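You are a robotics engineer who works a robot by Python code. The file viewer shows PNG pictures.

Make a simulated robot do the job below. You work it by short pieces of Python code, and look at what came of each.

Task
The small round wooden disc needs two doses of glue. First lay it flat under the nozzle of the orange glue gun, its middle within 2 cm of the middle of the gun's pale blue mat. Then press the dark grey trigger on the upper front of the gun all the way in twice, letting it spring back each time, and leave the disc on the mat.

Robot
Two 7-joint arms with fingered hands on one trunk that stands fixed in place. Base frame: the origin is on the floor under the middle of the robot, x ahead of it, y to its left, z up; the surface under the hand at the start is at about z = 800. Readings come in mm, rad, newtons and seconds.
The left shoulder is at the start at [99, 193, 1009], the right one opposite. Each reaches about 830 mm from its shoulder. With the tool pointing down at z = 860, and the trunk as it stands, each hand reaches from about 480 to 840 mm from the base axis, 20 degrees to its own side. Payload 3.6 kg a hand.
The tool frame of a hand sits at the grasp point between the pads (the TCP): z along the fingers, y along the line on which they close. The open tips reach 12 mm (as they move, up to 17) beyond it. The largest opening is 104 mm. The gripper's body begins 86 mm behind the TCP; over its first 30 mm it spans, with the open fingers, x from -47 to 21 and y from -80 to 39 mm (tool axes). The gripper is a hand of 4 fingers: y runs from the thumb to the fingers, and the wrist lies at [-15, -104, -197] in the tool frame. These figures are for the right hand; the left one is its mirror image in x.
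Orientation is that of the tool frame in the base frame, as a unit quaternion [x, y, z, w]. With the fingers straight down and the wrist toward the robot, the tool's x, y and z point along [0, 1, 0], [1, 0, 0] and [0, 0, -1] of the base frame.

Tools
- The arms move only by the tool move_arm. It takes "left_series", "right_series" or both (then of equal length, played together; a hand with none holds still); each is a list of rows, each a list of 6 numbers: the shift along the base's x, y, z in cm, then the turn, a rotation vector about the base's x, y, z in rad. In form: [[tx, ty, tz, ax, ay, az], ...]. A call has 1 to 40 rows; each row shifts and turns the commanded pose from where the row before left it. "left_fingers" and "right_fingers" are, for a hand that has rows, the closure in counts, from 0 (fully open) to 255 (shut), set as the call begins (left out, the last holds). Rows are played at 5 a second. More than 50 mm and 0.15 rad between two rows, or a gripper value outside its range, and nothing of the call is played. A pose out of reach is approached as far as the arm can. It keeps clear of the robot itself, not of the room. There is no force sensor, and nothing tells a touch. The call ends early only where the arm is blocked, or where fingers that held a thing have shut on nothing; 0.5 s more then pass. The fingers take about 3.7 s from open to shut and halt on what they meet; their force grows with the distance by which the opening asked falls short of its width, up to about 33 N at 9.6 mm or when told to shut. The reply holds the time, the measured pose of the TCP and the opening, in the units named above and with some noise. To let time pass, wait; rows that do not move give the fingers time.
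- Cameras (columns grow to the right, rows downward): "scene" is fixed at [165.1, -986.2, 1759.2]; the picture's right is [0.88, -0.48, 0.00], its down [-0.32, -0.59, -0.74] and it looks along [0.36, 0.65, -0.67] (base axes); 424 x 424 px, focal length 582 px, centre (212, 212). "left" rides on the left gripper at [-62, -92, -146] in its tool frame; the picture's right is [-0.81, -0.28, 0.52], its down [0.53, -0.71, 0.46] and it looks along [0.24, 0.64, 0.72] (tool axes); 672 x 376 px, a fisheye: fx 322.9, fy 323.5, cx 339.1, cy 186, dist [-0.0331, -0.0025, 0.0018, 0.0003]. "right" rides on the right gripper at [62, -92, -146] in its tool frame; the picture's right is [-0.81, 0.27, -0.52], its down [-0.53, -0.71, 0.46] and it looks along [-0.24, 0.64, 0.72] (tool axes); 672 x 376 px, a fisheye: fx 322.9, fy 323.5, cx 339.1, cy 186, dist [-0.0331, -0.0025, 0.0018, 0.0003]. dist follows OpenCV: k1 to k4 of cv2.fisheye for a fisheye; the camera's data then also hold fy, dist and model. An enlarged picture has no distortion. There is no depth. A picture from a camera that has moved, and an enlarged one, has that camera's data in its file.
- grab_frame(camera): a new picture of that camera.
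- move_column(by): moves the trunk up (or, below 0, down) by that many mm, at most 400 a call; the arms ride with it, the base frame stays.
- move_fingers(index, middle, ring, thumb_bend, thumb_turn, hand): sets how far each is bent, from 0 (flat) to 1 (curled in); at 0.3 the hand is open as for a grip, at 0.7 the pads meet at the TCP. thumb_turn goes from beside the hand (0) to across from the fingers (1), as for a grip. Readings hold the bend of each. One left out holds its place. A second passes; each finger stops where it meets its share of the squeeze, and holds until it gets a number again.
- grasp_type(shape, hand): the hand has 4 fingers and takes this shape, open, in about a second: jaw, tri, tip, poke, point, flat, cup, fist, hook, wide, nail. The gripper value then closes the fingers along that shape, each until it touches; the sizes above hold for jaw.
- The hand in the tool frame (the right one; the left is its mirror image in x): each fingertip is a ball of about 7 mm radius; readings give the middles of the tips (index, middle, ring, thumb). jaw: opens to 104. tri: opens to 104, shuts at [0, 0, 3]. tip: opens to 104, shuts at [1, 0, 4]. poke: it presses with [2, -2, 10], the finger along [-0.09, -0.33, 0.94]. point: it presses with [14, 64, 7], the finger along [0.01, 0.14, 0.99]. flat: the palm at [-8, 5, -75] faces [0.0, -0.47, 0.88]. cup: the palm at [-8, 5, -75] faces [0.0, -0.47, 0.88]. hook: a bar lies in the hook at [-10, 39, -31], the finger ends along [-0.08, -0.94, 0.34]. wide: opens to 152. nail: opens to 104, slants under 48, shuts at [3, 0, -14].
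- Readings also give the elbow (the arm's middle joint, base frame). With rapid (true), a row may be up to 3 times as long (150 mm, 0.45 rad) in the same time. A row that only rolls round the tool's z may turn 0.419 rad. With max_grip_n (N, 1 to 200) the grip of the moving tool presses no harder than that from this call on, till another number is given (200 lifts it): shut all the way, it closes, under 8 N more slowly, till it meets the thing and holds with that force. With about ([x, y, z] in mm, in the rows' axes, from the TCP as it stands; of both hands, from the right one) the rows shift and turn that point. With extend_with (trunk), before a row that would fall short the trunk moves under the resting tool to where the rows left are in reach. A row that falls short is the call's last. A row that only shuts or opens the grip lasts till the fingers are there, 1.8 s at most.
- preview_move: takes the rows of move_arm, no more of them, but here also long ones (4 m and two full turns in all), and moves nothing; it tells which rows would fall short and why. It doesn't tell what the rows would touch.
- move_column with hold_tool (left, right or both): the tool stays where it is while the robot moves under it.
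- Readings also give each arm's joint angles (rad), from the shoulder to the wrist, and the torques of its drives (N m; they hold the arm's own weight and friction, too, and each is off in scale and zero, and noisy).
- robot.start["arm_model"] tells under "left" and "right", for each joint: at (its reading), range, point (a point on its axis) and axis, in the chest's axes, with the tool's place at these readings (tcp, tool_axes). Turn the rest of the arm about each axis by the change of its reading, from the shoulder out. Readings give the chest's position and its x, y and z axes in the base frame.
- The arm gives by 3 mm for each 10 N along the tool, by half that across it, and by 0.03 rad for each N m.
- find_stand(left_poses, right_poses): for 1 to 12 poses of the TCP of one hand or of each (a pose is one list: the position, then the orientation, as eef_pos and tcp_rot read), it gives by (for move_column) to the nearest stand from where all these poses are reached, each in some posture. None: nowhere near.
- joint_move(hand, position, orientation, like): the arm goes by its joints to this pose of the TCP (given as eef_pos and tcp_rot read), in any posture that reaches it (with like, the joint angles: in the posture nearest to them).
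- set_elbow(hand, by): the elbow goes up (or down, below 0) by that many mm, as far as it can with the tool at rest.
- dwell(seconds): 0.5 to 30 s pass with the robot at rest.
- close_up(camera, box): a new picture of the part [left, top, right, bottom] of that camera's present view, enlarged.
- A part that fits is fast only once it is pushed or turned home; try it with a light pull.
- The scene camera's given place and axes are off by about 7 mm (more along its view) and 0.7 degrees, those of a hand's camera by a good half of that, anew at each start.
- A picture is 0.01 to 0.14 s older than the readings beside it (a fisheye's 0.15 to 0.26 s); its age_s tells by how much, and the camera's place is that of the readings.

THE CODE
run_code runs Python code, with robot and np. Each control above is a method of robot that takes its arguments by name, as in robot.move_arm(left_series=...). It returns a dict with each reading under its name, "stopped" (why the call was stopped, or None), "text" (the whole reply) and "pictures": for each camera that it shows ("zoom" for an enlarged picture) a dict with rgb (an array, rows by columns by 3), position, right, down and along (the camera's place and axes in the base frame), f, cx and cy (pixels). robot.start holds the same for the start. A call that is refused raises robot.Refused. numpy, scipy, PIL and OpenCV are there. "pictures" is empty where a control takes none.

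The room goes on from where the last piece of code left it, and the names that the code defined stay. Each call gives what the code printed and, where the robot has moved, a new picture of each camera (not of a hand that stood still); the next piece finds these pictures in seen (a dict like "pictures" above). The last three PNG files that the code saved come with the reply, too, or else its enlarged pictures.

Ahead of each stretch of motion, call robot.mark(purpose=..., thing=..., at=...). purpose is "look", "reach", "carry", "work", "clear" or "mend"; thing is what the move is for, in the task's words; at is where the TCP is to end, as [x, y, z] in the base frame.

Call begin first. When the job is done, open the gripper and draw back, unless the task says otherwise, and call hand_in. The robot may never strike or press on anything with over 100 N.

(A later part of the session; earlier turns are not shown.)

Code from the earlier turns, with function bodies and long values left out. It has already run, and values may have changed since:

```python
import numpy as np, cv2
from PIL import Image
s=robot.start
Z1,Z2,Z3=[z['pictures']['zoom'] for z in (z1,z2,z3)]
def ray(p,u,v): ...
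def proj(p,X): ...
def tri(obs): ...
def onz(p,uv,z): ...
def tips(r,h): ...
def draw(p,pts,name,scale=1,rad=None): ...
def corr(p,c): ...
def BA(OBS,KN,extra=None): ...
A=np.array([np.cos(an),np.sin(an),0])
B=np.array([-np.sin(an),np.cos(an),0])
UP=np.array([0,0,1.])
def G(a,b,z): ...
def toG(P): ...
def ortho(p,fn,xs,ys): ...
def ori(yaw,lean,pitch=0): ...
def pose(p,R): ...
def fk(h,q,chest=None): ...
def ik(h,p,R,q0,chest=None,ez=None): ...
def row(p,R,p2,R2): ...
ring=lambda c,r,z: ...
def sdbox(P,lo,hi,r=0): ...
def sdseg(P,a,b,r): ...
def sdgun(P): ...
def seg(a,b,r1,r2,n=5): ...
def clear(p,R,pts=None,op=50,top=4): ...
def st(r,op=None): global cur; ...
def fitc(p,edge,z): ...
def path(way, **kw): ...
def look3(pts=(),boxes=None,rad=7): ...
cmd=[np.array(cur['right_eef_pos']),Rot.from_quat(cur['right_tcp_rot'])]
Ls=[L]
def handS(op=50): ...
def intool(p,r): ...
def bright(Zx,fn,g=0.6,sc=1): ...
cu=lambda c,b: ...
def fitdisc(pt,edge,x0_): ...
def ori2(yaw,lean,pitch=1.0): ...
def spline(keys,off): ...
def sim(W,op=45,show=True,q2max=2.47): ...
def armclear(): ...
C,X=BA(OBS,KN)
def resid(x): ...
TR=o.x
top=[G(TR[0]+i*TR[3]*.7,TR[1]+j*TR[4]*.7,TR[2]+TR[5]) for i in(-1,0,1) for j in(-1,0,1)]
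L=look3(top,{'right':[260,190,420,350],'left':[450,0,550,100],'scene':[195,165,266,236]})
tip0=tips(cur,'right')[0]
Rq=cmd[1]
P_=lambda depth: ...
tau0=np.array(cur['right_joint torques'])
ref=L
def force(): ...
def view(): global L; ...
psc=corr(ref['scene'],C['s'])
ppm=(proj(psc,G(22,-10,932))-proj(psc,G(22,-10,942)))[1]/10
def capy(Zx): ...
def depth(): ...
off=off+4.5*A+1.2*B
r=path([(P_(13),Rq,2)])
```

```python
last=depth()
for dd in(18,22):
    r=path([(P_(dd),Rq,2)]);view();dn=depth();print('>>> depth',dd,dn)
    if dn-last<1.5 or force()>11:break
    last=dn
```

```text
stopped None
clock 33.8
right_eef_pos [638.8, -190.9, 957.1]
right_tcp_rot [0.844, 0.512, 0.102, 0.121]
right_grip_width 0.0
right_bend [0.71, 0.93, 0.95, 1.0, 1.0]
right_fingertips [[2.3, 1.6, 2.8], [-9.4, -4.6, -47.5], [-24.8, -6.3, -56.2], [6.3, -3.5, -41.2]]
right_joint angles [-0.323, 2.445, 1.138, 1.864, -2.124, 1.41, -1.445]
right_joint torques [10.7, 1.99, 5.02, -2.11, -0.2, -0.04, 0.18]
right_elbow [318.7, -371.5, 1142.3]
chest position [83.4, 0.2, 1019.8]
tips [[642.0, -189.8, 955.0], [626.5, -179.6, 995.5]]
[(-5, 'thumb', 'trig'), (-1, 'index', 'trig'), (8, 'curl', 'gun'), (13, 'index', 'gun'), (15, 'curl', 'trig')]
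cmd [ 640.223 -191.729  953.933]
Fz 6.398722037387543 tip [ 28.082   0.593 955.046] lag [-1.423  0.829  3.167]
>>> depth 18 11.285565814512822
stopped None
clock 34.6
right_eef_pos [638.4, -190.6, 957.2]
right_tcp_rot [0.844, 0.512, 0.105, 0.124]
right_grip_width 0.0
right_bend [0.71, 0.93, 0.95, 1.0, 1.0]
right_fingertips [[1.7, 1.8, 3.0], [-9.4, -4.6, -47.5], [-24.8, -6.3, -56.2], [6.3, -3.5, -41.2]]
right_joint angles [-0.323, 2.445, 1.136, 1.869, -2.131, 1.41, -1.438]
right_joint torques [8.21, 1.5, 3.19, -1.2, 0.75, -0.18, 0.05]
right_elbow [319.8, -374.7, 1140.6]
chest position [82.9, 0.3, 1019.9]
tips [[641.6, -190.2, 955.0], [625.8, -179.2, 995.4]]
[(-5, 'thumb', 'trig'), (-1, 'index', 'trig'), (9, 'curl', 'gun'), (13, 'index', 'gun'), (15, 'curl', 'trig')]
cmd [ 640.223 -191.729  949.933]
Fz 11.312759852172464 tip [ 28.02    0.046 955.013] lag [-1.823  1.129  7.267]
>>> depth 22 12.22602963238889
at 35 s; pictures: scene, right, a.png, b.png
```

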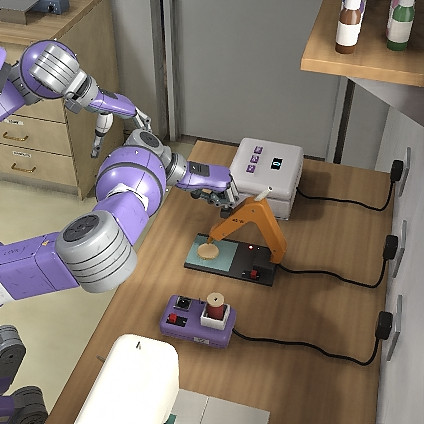

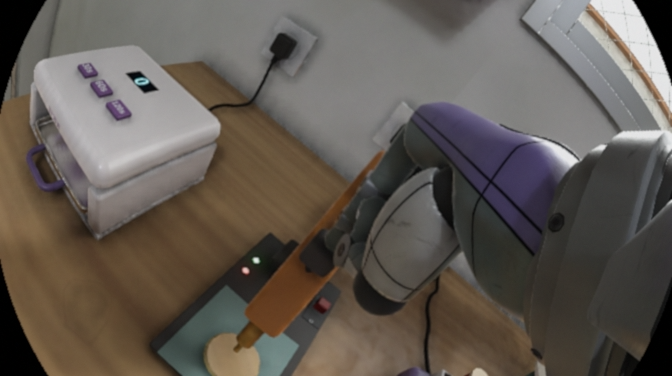

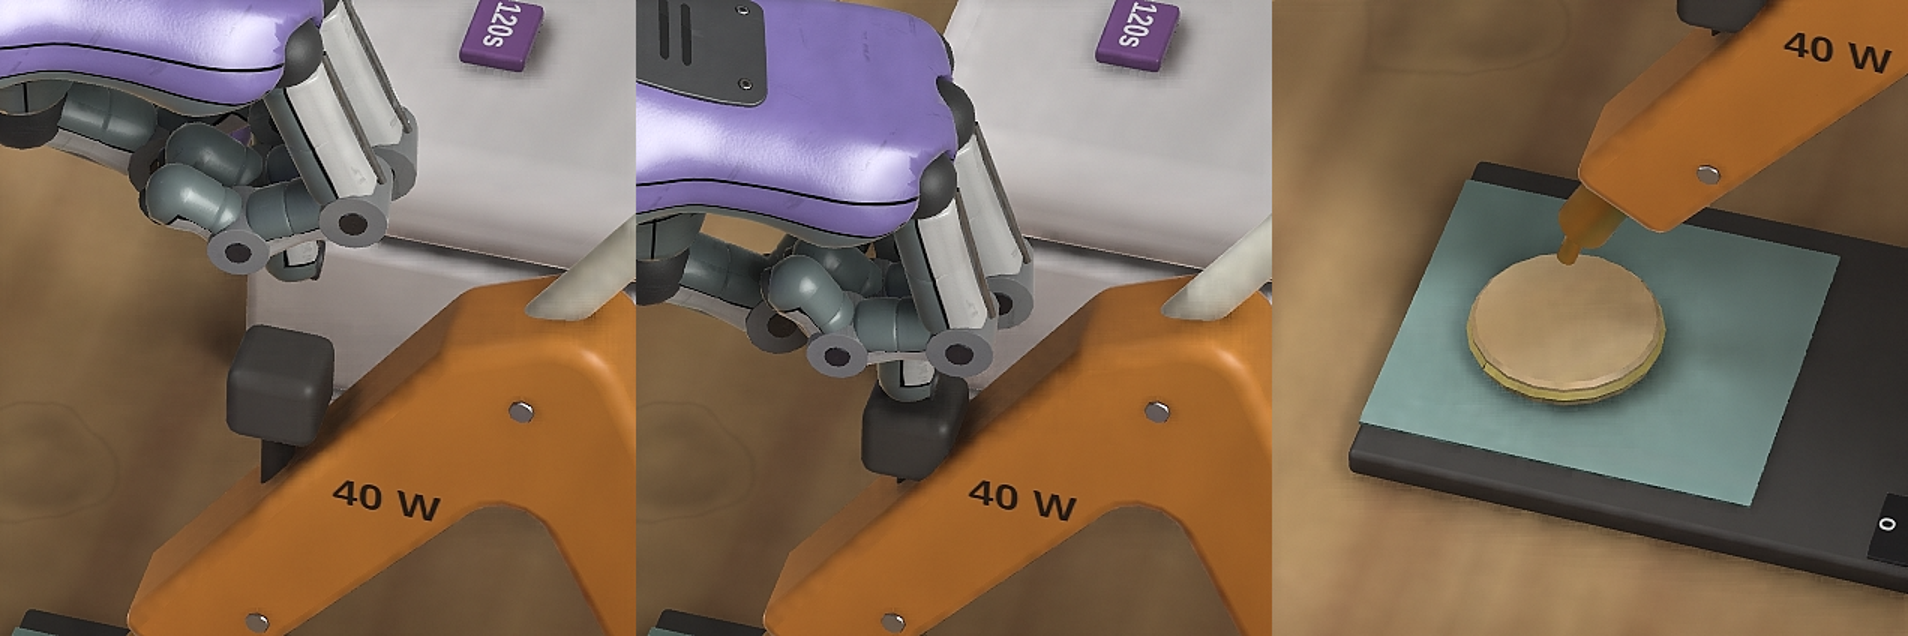

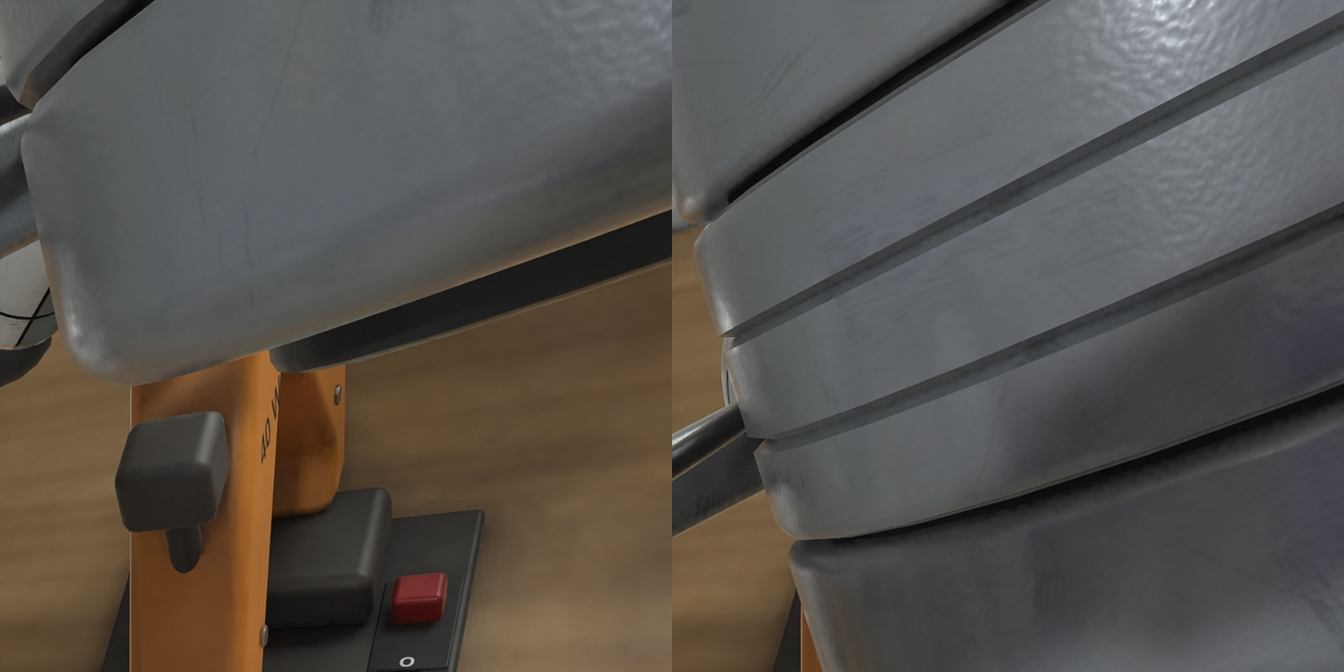

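```python
r=path([(P_(-5),Rq,3)]);view();print('>>> depth',depth())
Image.fromarray(cu('right',[170,206,370,376])['rgb']).save('b.png')
```

```text
stopped None
clock 35.6
right_eef_pos [639.8, -191.7, 978.1]
right_tcp_rot [0.845, 0.512, 0.101, 0.12]
right_grip_width 0.0
right_bend [0.71, 0.93, 0.95, 1.0, 1.0]
right_fingertips [[1.6, -0.8, 2.9], [-9.4, -4.6, -47.5], [-24.8, -6.3, -56.2], [6.3, -3.5, -41.2]]
right_joint angles [-0.305, 2.449, 1.173, 1.836, -2.087, 1.431, -1.494]
right_joint torques [14.62, 2.02, 7.4, -2.96, -0.84, 0.07, 0.21]
right_elbow [314.8, -370.8, 1147.5]
chest position [83.4, -0.6, 1020.3]
tips [[640.7, -190.2, 975.2], [627.6, -180.4, 1016.5]]
[(16, 'thumb', 'trig'), (20, 'index', 'trig'), (22, 'curl', 'gun'), (24, 'index', 'gun'), (29, 'cam', 'left')]
cmd [ 640.223 -191.729  976.933]
Fz -0.47963179418445984 tip [ 27.398  -0.583 975.174] lag [-0.423  0.029  1.167]
>>> depth 0.0
at 36 s; pictures: scene, right, a.png, b.png
```

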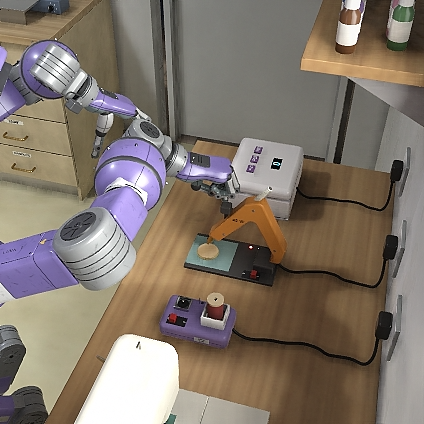

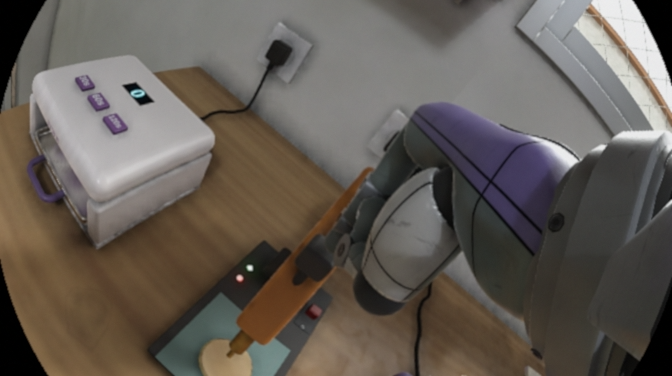

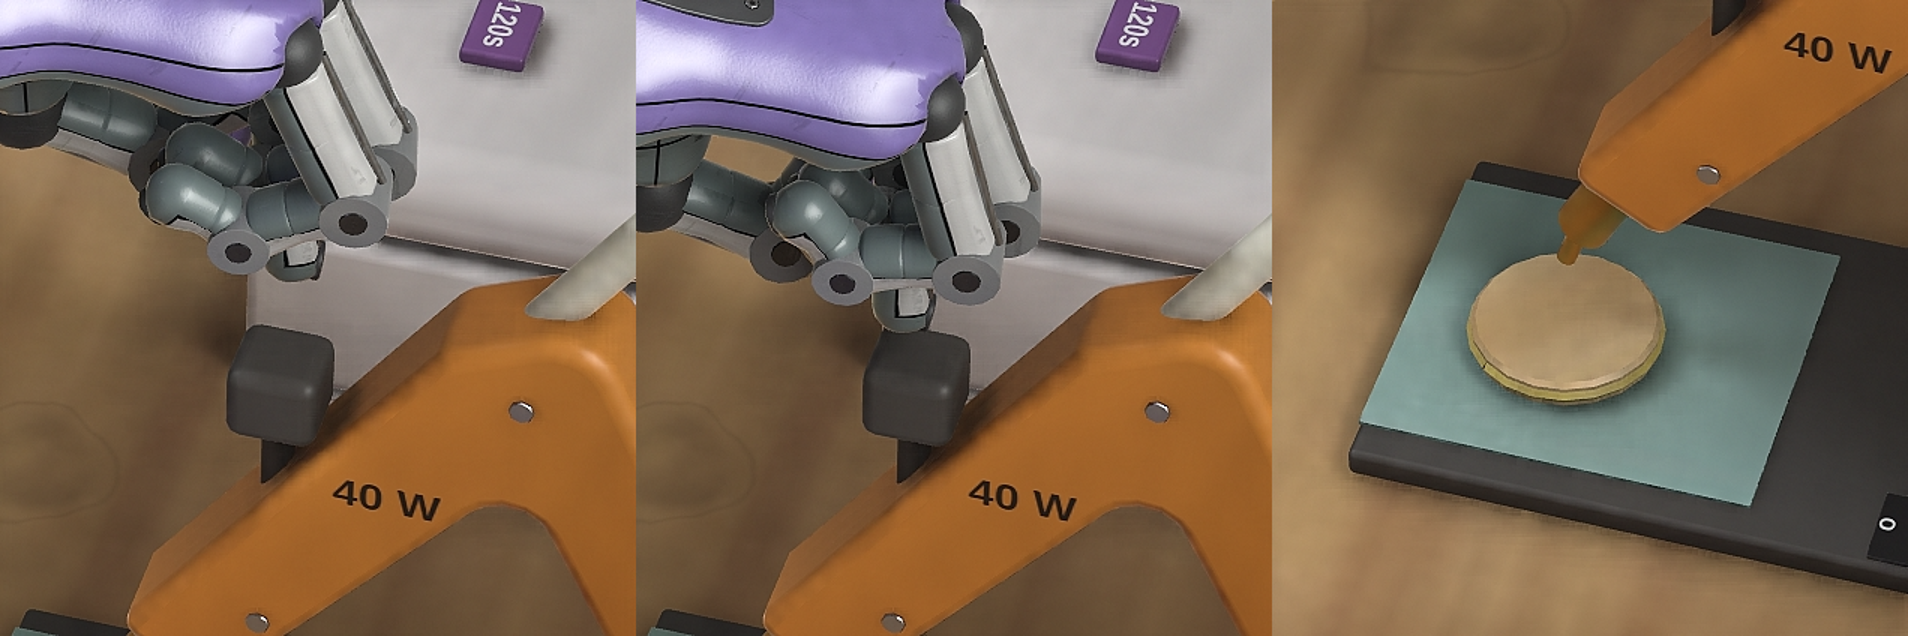

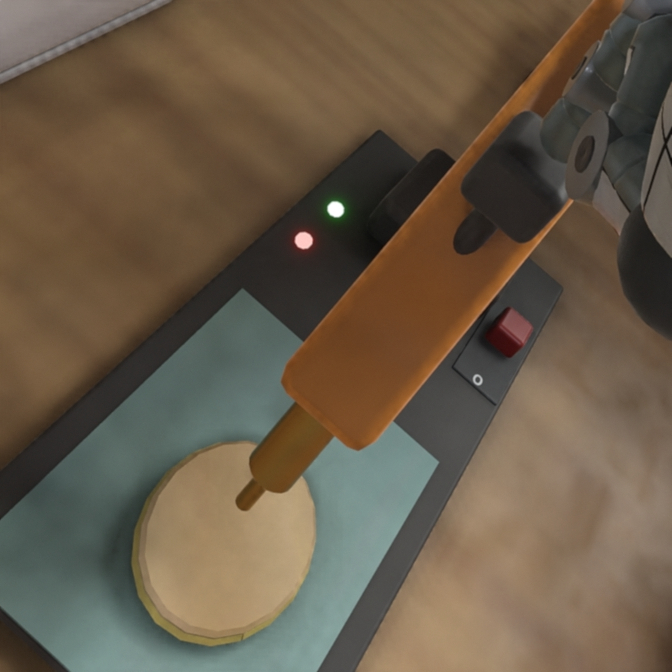

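```python
tl=np.array(cur['left_joint torques']);tau0=np.array(cur['right_joint torques'])
r=path([(P_(16),Rq,4),(P_(24),Rq,3)]);view();print('>>> depth',depth(),np.array(cur['left_joint torques'])-tl)
Image.fromarray(cu('right',[190,150,420,376])['rgb']).save('b.png')
q=np.array(cur['right_joint angles']);J=np.array([(fk('right',q+1e-4*np.eye(7)[i])[0]-fk('right',q)[0])/1e-4/1000 for i in range(7)])
Fv=np.linalg.lstsq(J,-(np.array(cur['right_joint torques'])-tau0),rcond=None)[0];print(Fv@A,Fv@B,Fv[2])
```

```text
stopped None
clock 37.3
right_eef_pos [640.9, -191.8, 955.9]
right_tcp_rot [0.844, 0.511, 0.107, 0.123]
right_grip_width 0.0
right_bend [0.71, 0.93, 0.95, 1.0, 1.0]
right_fingertips [[2.3, 0.0, 2.8], [-9.4, -4.6, -47.5], [-24.8, -6.3, -56.2], [6.2, -3.7, -40.7]]
right_joint angles [-0.332, 2.443, 1.138, 1.869, -2.142, 1.408, -1.431]
right_joint torques [7.02, 2.03, 2.45, 0.14, 1.34, -0.35, 0.07]
right_elbow [318.2, -373.6, 1138.4]
chest position [82.5, -0.5, 1020.6]
tips [[642.8, -190.0, 953.4], [628.2, -180.6, 993.6]]
[(-7, 'thumb', 'trig'), (-2, 'index', 'trig'), (6, 'curl', 'gun'), (10, 'index', 'gun'), (14, 'curl', 'trig')]
cmd [ 640.223 -191.729  947.933]
Fz 14.351762943908474 tip [ 28.77    1.013 953.375] lag [ 0.677 -0.071  7.967]
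>>> depth 12.22602963238889 [-0.31  0.06  0.07 -0.02 -0.01  0.01 -0.09]
1.8779936497617695 0.9674106849252154 13.992868889148154
at 37 s; pictures: scene, right, a.png, b.png
```

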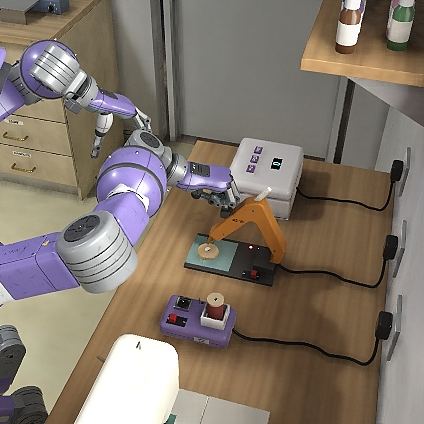

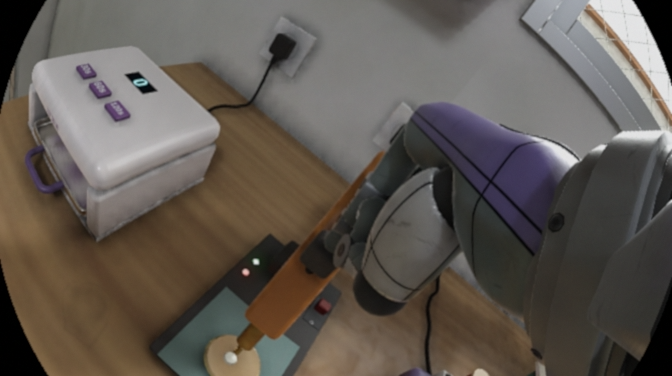

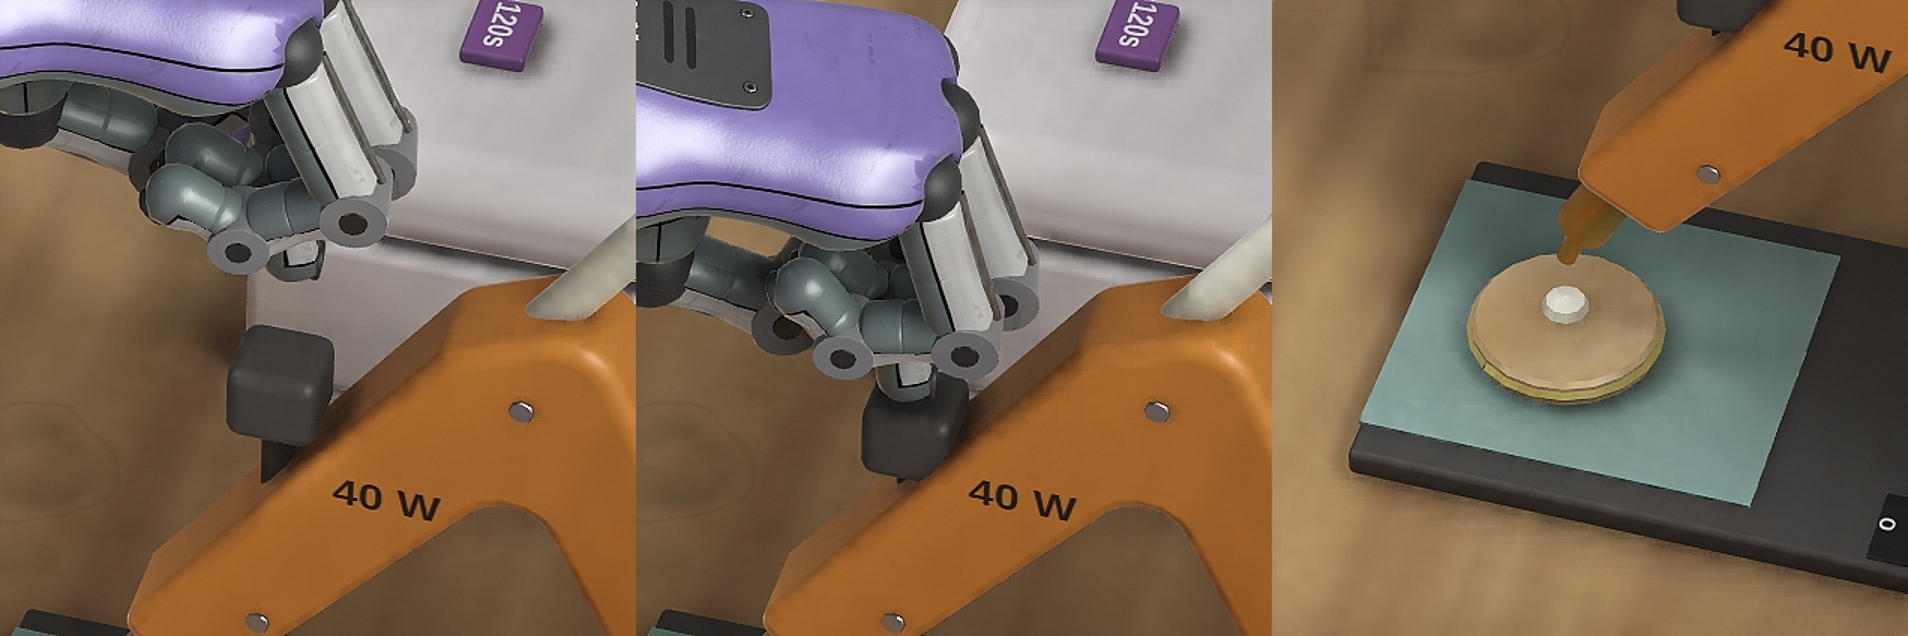

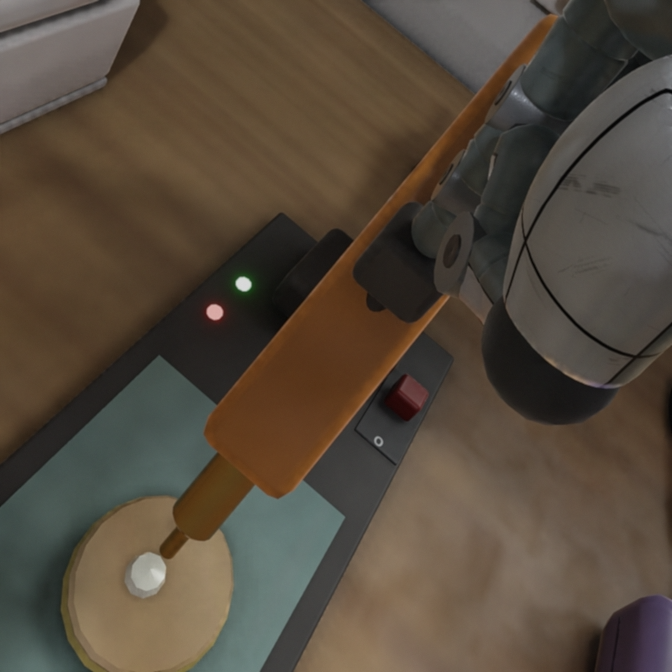

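```python
robot.mark(purpose='clear',thing='dark grey trigger of the glue gun',at=G(0,-50,1050).round().tolist())
press2=L
r=path([(P_(-20),Rq,4)]);view();print('>>> depth',depth())
ZR=cu('right',[195,326,255,376]);ZL=cu('left',[475,135,525,185])
Image.fromarray(np.hstack([ZR['rgb'],ZL['rgb']])).save('b.png')
ZS=cu('scene',[180,175,340,335]);Image.fromarray(np.hstack([Z1['rgb'],ZS['rgb']])).resize((1696,848),Image.BICUBIC).save('c.png')
```

```text
stopped None
clock 38.6
right_eef_pos [638.8, -191.3, 991.5]
right_tcp_rot [0.844, 0.513, 0.103, 0.121]
right_grip_width 0.0
right_bend [0.71, 0.93, 0.95, 1.0, 1.0]
right_fingertips [[3.0, -0.9, 2.1], [-9.4, -4.6, -47.5], [-24.8, -6.3, -56.2], [5.9, -2.6, -41.3]]
right_joint angles [-0.284, 2.452, 1.183, 1.819, -2.063, 1.438, -1.52]
right_joint torques [14.54, 2.27, 7.33, -2.96, -0.82, -0.06, 0.16]
right_elbow [312.7, -371.1, 1155.9]
chest position [83.4, -0.8, 1020.2]
tips [[640.0, -188.4, 989.4], [627.0, -180.8, 1030.2]]
[(28, 'cam', 'left'), (29, 'thumb', 'trig'), (33, 'index', 'gun'), (33, 'index', 'trig'), (34, 'curl', 'gun')]
cmd [ 640.223 -191.729  991.933]
Fz 0.1515774066792074 tip [ 25.671   0.205 989.376] lag [-1.423  0.429 -0.433]
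>>> depth 0.0
at 39 s; pictures: scene, right, a.png, b.png, c.png
```

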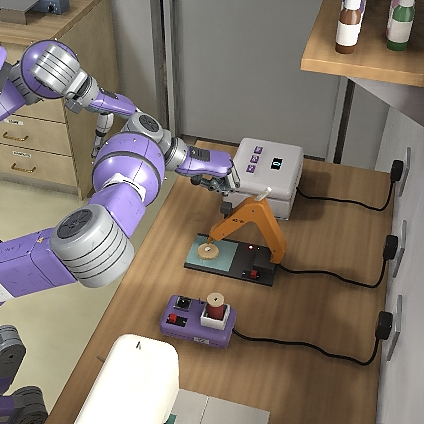

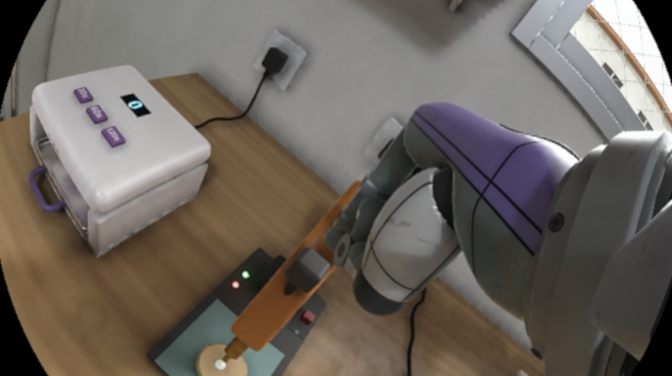

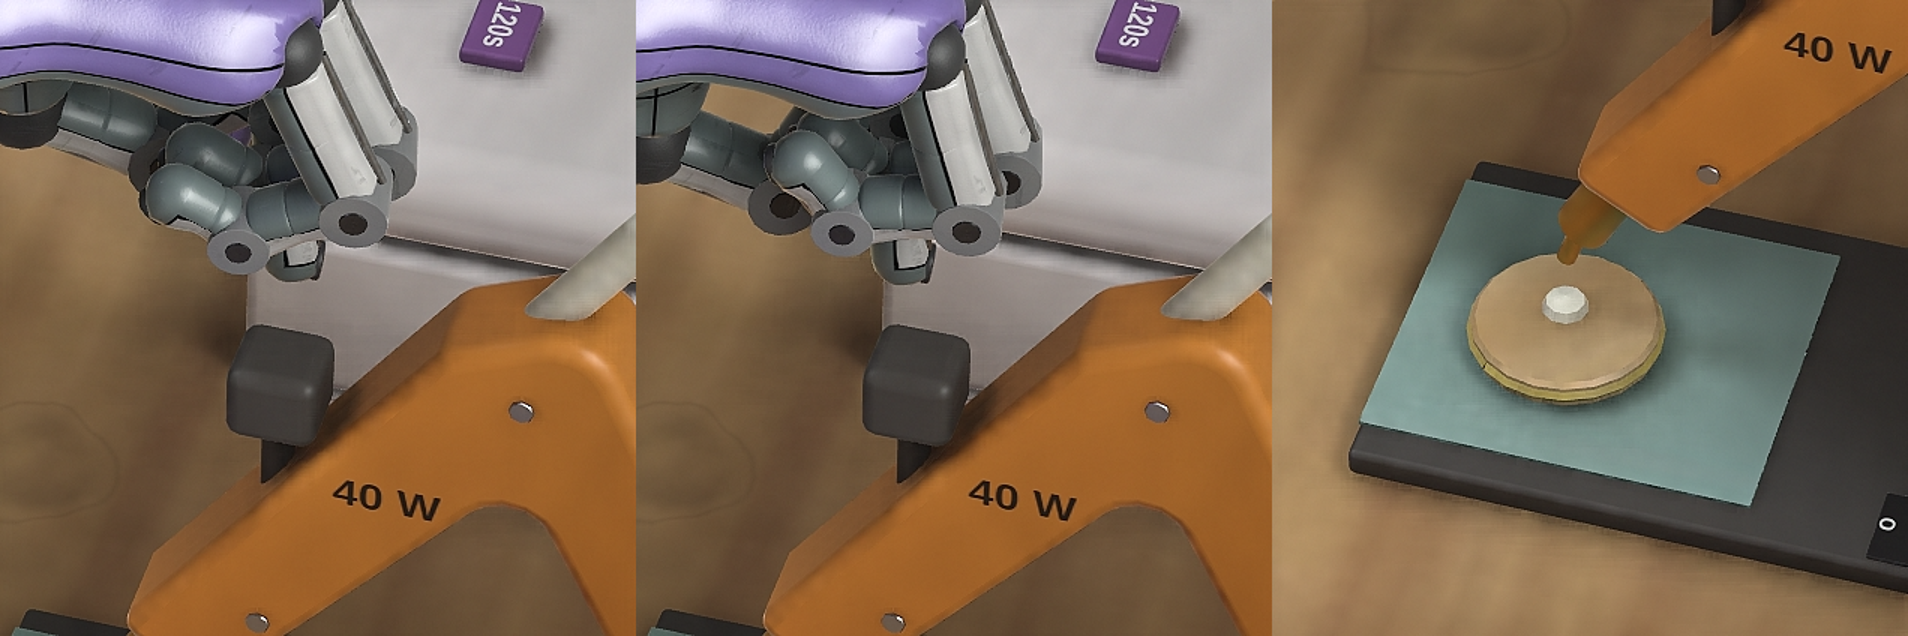

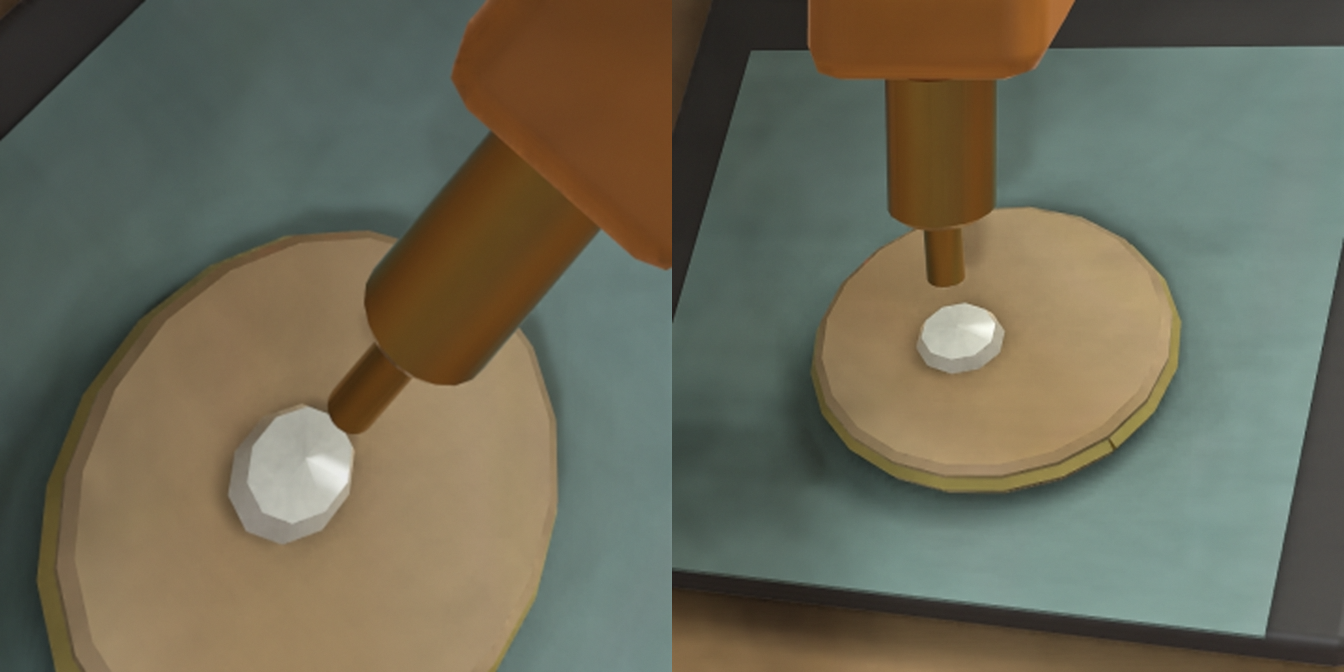

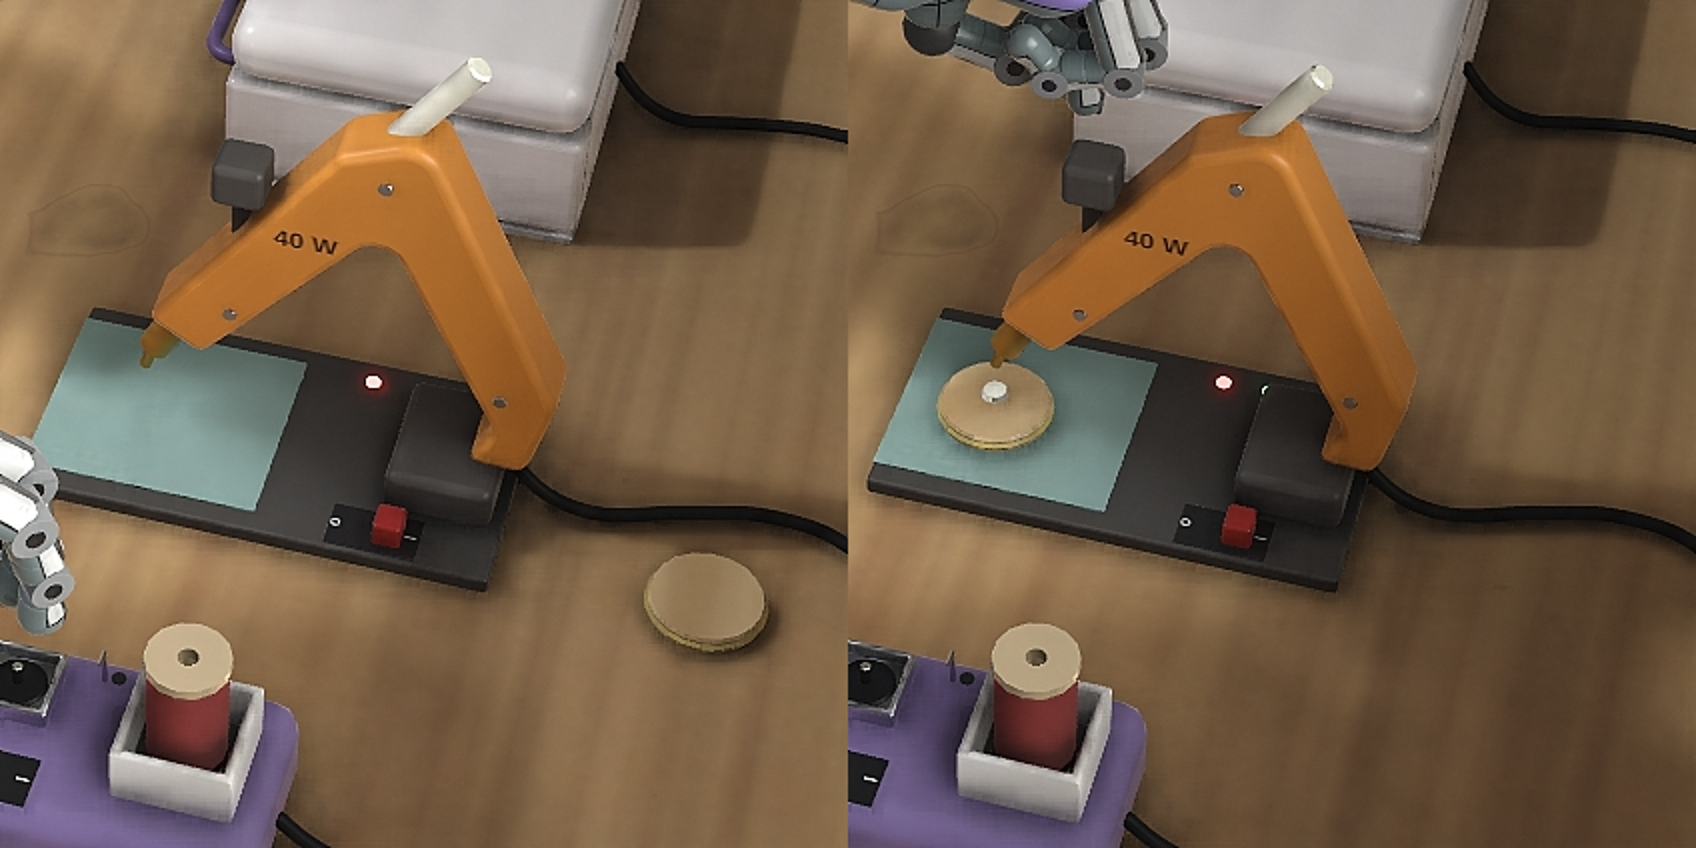

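```python
import glob
fs=sorted(glob.glob('*scene*.png'));print(fs)
ims=[np.array(Image.open(f).convert('RGB')) for f in fs]
sel=[0]+list(range(len(fs)-8,len(fs)))
Image.fromarray(np.hstack([cv2.resize(ims[i][180:205,255:277],None,fx=9,fy=9,interpolation=cv2.INTER_NEAREST) for i in sel])).save('a.png')
for i in sel[1:]:
    a=ims[i][184:194,264:275].astype(float);b=ims[i-1][184:194,264:275].astype(float)
    print(fs[i],np.abs(a-b).mean().round(2))
```

```text
[]
Traceback (most recent call last):
  File "code49", line 6, in <module>
    Image.fromarray(np.hstack([cv2.resize(ims[i][180:205,255:277],None,fx=9,fy=9,interpolation=cv2.INTER_NEAREST) for i in sel])).save('a.png')
                                          ~~~^^^
IndexError: list index out of range
at 39 s; pictures: none, as the robot has not moved
```

```python
print(sorted(glob.glob('*.png')))
def shift(a,b,box):
    x0,y0,x1,y1=box;k=8
    A_=cv2.resize(a[y0:y1,x0:x1],None,fx=k,fy=k,interpolation=cv2.INTER_CUBIC);B_=cv2.resize(b[y0-8:y1+8,x0-8:x1+8],None,fx=k,fy=k,interpolation=cv2.INTER_CUBIC)
    m=cv2.matchTemplate(B_,A_,cv2.TM_CCOEFF_NORMED);return np.array(cv2.minMaxLoc(m)[3])/k-8
sh=shift(Z1['rgb'],ZS['rgb'],(230,27,248,44));sg=shift(Z1['rgb'],ZS['rgb'],(185,86,201,102));print(sh,sg)
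p=corr(Z1,C['s']);dirn=-(A*.62+UP*.785);v=proj(p,X['stick']+dirn)-proj(p,X['stick']);print('feed mm',(sh-sg)@v/(v@v))
P,e=tri([(corr(ZR,C['r']),(305,457)),(corr(ZL,C['l']),(958-672,327)),(corr(L['mat'],C['s']),((1566-1272)/1.5,295/1.5))]);print('bead apex',toG(P),e)
```

```text
['a.png', 'b.png', 'c.png']
[-2.375  4.25 ] [0.875 0.   ]
feed mm 4.600433051258543
bead apex [ -9.314   0.276 822.236] [0.8, 0.4, 0.4]
at 39 s; pictures: none, as the robot has not moved
```

```python
g0=toG(cmd[0]);TZ=3
W=spline([(0,*g0,-28,3,-18),(3,14,-22,1035,-28,3,-15),(6,0,-55,1075,-28,3,-10)],np.zeros(3))
sim(W,104,q2max=2.55)
```

```text
1 [  23.   -7. 1007.] 0.0 [-0.25  2.45  1.2   1.81 -2.02  1.46 -1.55] [ 308. -372. 1158.] [(19, 'index', 'stick'), (25, 'index', 'gun'), (30, 'cam', 'left')]
2 [  19.  -14. 1021.] 0.0 [-0.23  2.44  1.22  1.81 -1.97  1.48 -1.59] [ 303. -374. 1163.] [(29, 'index', 'stick'), (35, 'cam', 'left'), (38, 'wrist', 'left')]
3 [  14.  -22. 1035.] 0.0 [-0.2   2.43  1.24  1.8  -1.92  1.5  -1.62] [ 296. -377. 1168.] [(36, 'wrist', 'left'), (40, 'index', 'stick'), (42, 'cam', 'left')]
4 [   9.  -31. 1049.] 0.0 [-0.17  2.42  1.26  1.79 -1.87  1.53 -1.66] [ 290. -380. 1173.] [(37, 'wrist', 'left'), (52, 'cam', 'left'), (52, 'index', 'stick')]
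5 [   5.  -42. 1062.] 0.0 [-0.14  2.4   1.28  1.78 -1.82  1.55 -1.7 ] [ 283. -383. 1177.] [(44, 'wrist', 'left'), (63, 'cam', 'left'), (65, 'index', 'stick')]
6 [   0.  -55. 1075.] 0.0 [-0.11  2.38  1.3   1.76 -1.76  1.59 -1.74] [ 275. -388. 1180.] [(54, 'wrist', 'left'), (66, 'cam', 'left'), (79, 'index', 'stick')]
at 39 s; pictures: none, as the robot has not moved
```

```python
robot.mark(purpose='clear',thing='glue gun',at=W[-1][0].round().tolist())
r=path(W)
r=robot.grasp_type(shape='jaw',hand='right');st(r)
ZS=cu('scene',[180,175,340,335]);Image.fromarray(ZS['rgb']).resize((848,848),Image.BICUBIC).save('a.png')
g=robot.grab_frame(camera='scene');Image.fromarray(np.hstack([s['pictures']['scene']['rgb'],g['pictures']['scene']['rgb']])).resize((1696,848),Image.BICUBIC).save('b.png')
```

```text
stopped None
clock 40.1
right_eef_pos [583.5, -210.6, 1074.1]
right_tcp_rot [0.852, 0.516, 0.066, 0.062]
right_grip_width 0.0
right_bend [0.71, 0.93, 0.95, 1.0, 1.0]
right_fingertips [[2.1, -0.3, 2.9], [-9.4, -4.6, -47.5], [-24.8, -6.3, -56.2], [5.9, -2.6, -41.3]]
right_joint angles [-0.106, 2.384, 1.286, 1.763, -1.759, 1.578, -1.745]
right_joint torques [12.52, 3.33, 6.57, -3.47, -0.69, -0.15, 0.18]
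right_elbow [274.2, -384.6, 1180.8]
chest position [83.3, -0.9, 1020.2]
tips [[584.7, -208.7, 1071.3], [576.7, -202.6, 1114.6]]
[(54, 'wrist', 'left'), (66, 'cam', 'left'), (82, 'fore', 'sew'), (82, 'upper', 'sew'), (83, 'flange', 'left')]
cmd [ 583.024 -209.817 1075.   ]
stopped None
clock 41.0
right_eef_pos [583.9, -210.3, 1073.7]
right_tcp_rot [0.851, 0.517, 0.065, 0.063]
right_grip_width 96.8
right_bend [0.33, 0.32, 0.37, 0.34, 0.98]
right_fingertips [[4.9, 53.3, 3.3], [-11.5, 55.6, 5.1], [-27.1, 49.8, 1.9], [-0.3, -55.7, 3.6]]
right_joint angles [-0.106, 2.386, 1.285, 1.761, -1.759, 1.578, -1.745]
right_joint torques [12.37, 3.12, 6.72, -3.02, -0.86, -0.19, 0.22]
right_elbow [275.8, -384.6, 1182.3]
chest position [83.4, -0.8, 1020.2]
tips [[633.2, -230.5, 1080.0], [535.8, -185.2, 1060.4]]
[(54, 'wrist', 'left'), (66, 'cam', 'left'), (80, 'index', 'stick'), (82, 'fore', 'sew'), (82, 'upper', 'sew')]
at 42 s; pictures: scene, right, a.png, b.png
```

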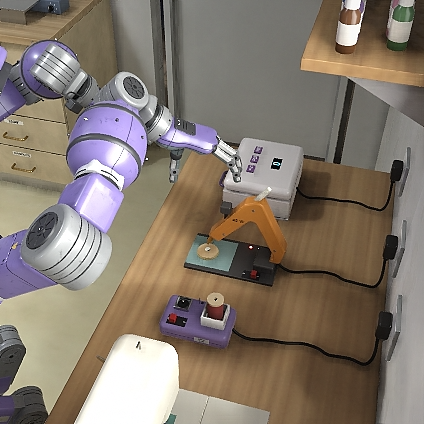

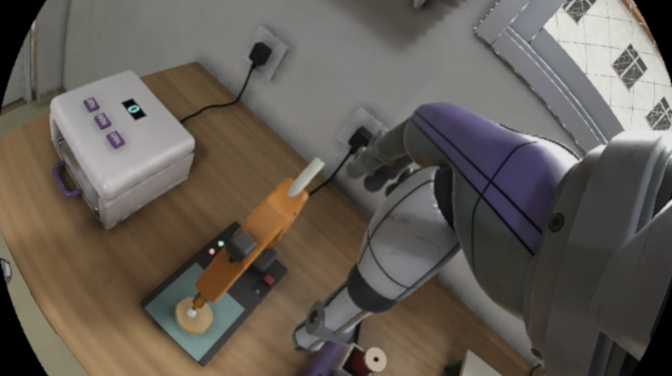

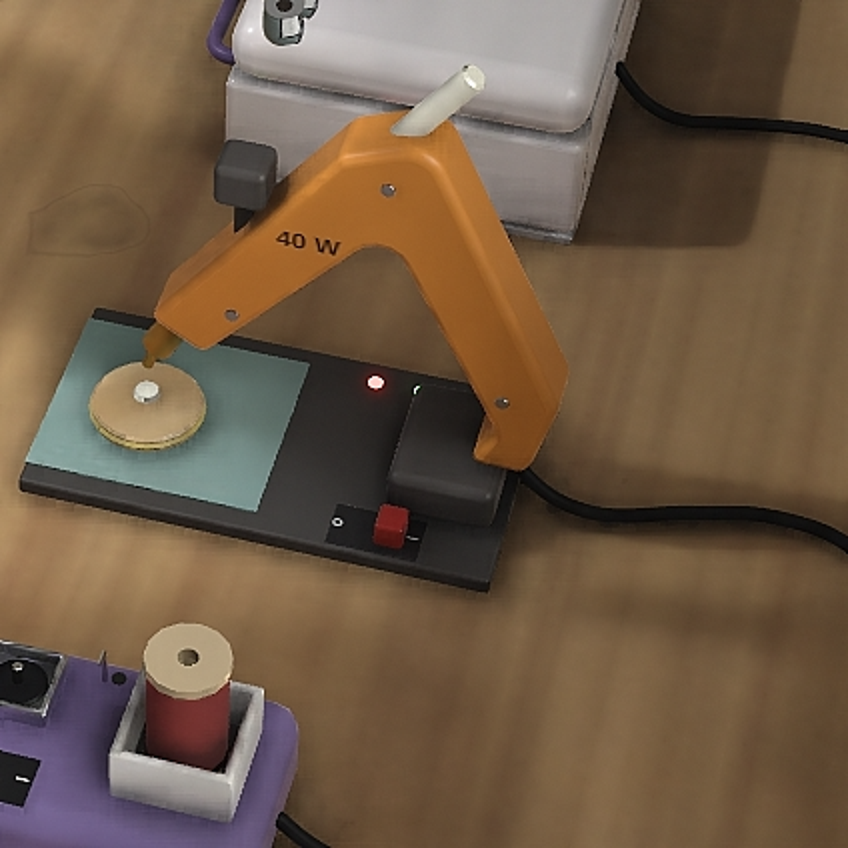

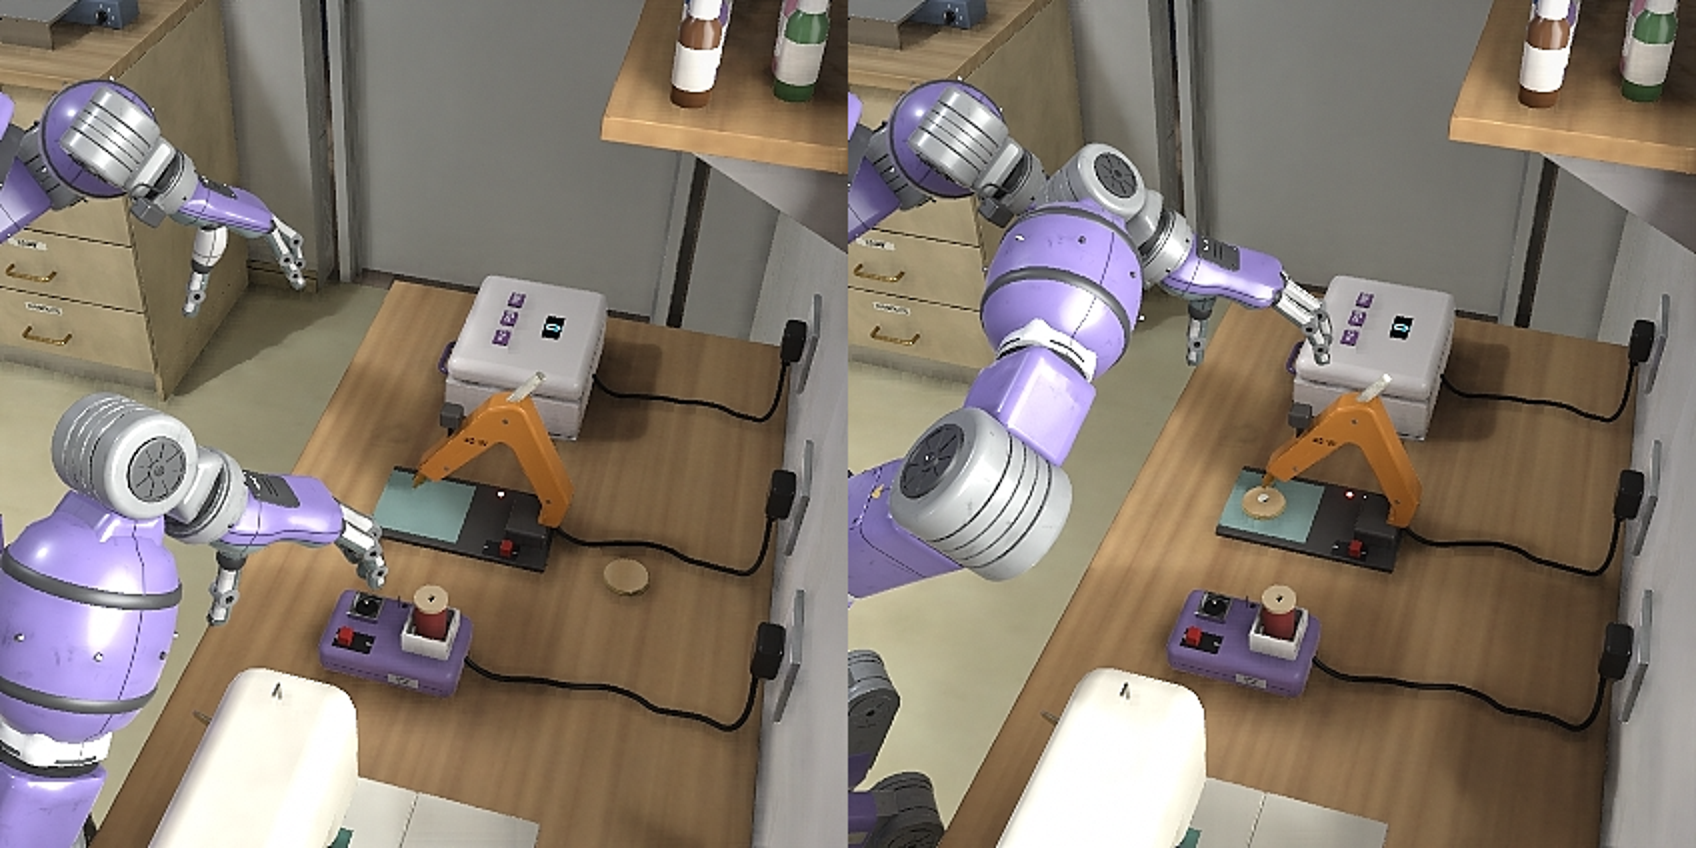

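Request:
hand_in()

```text
Handed in.
```

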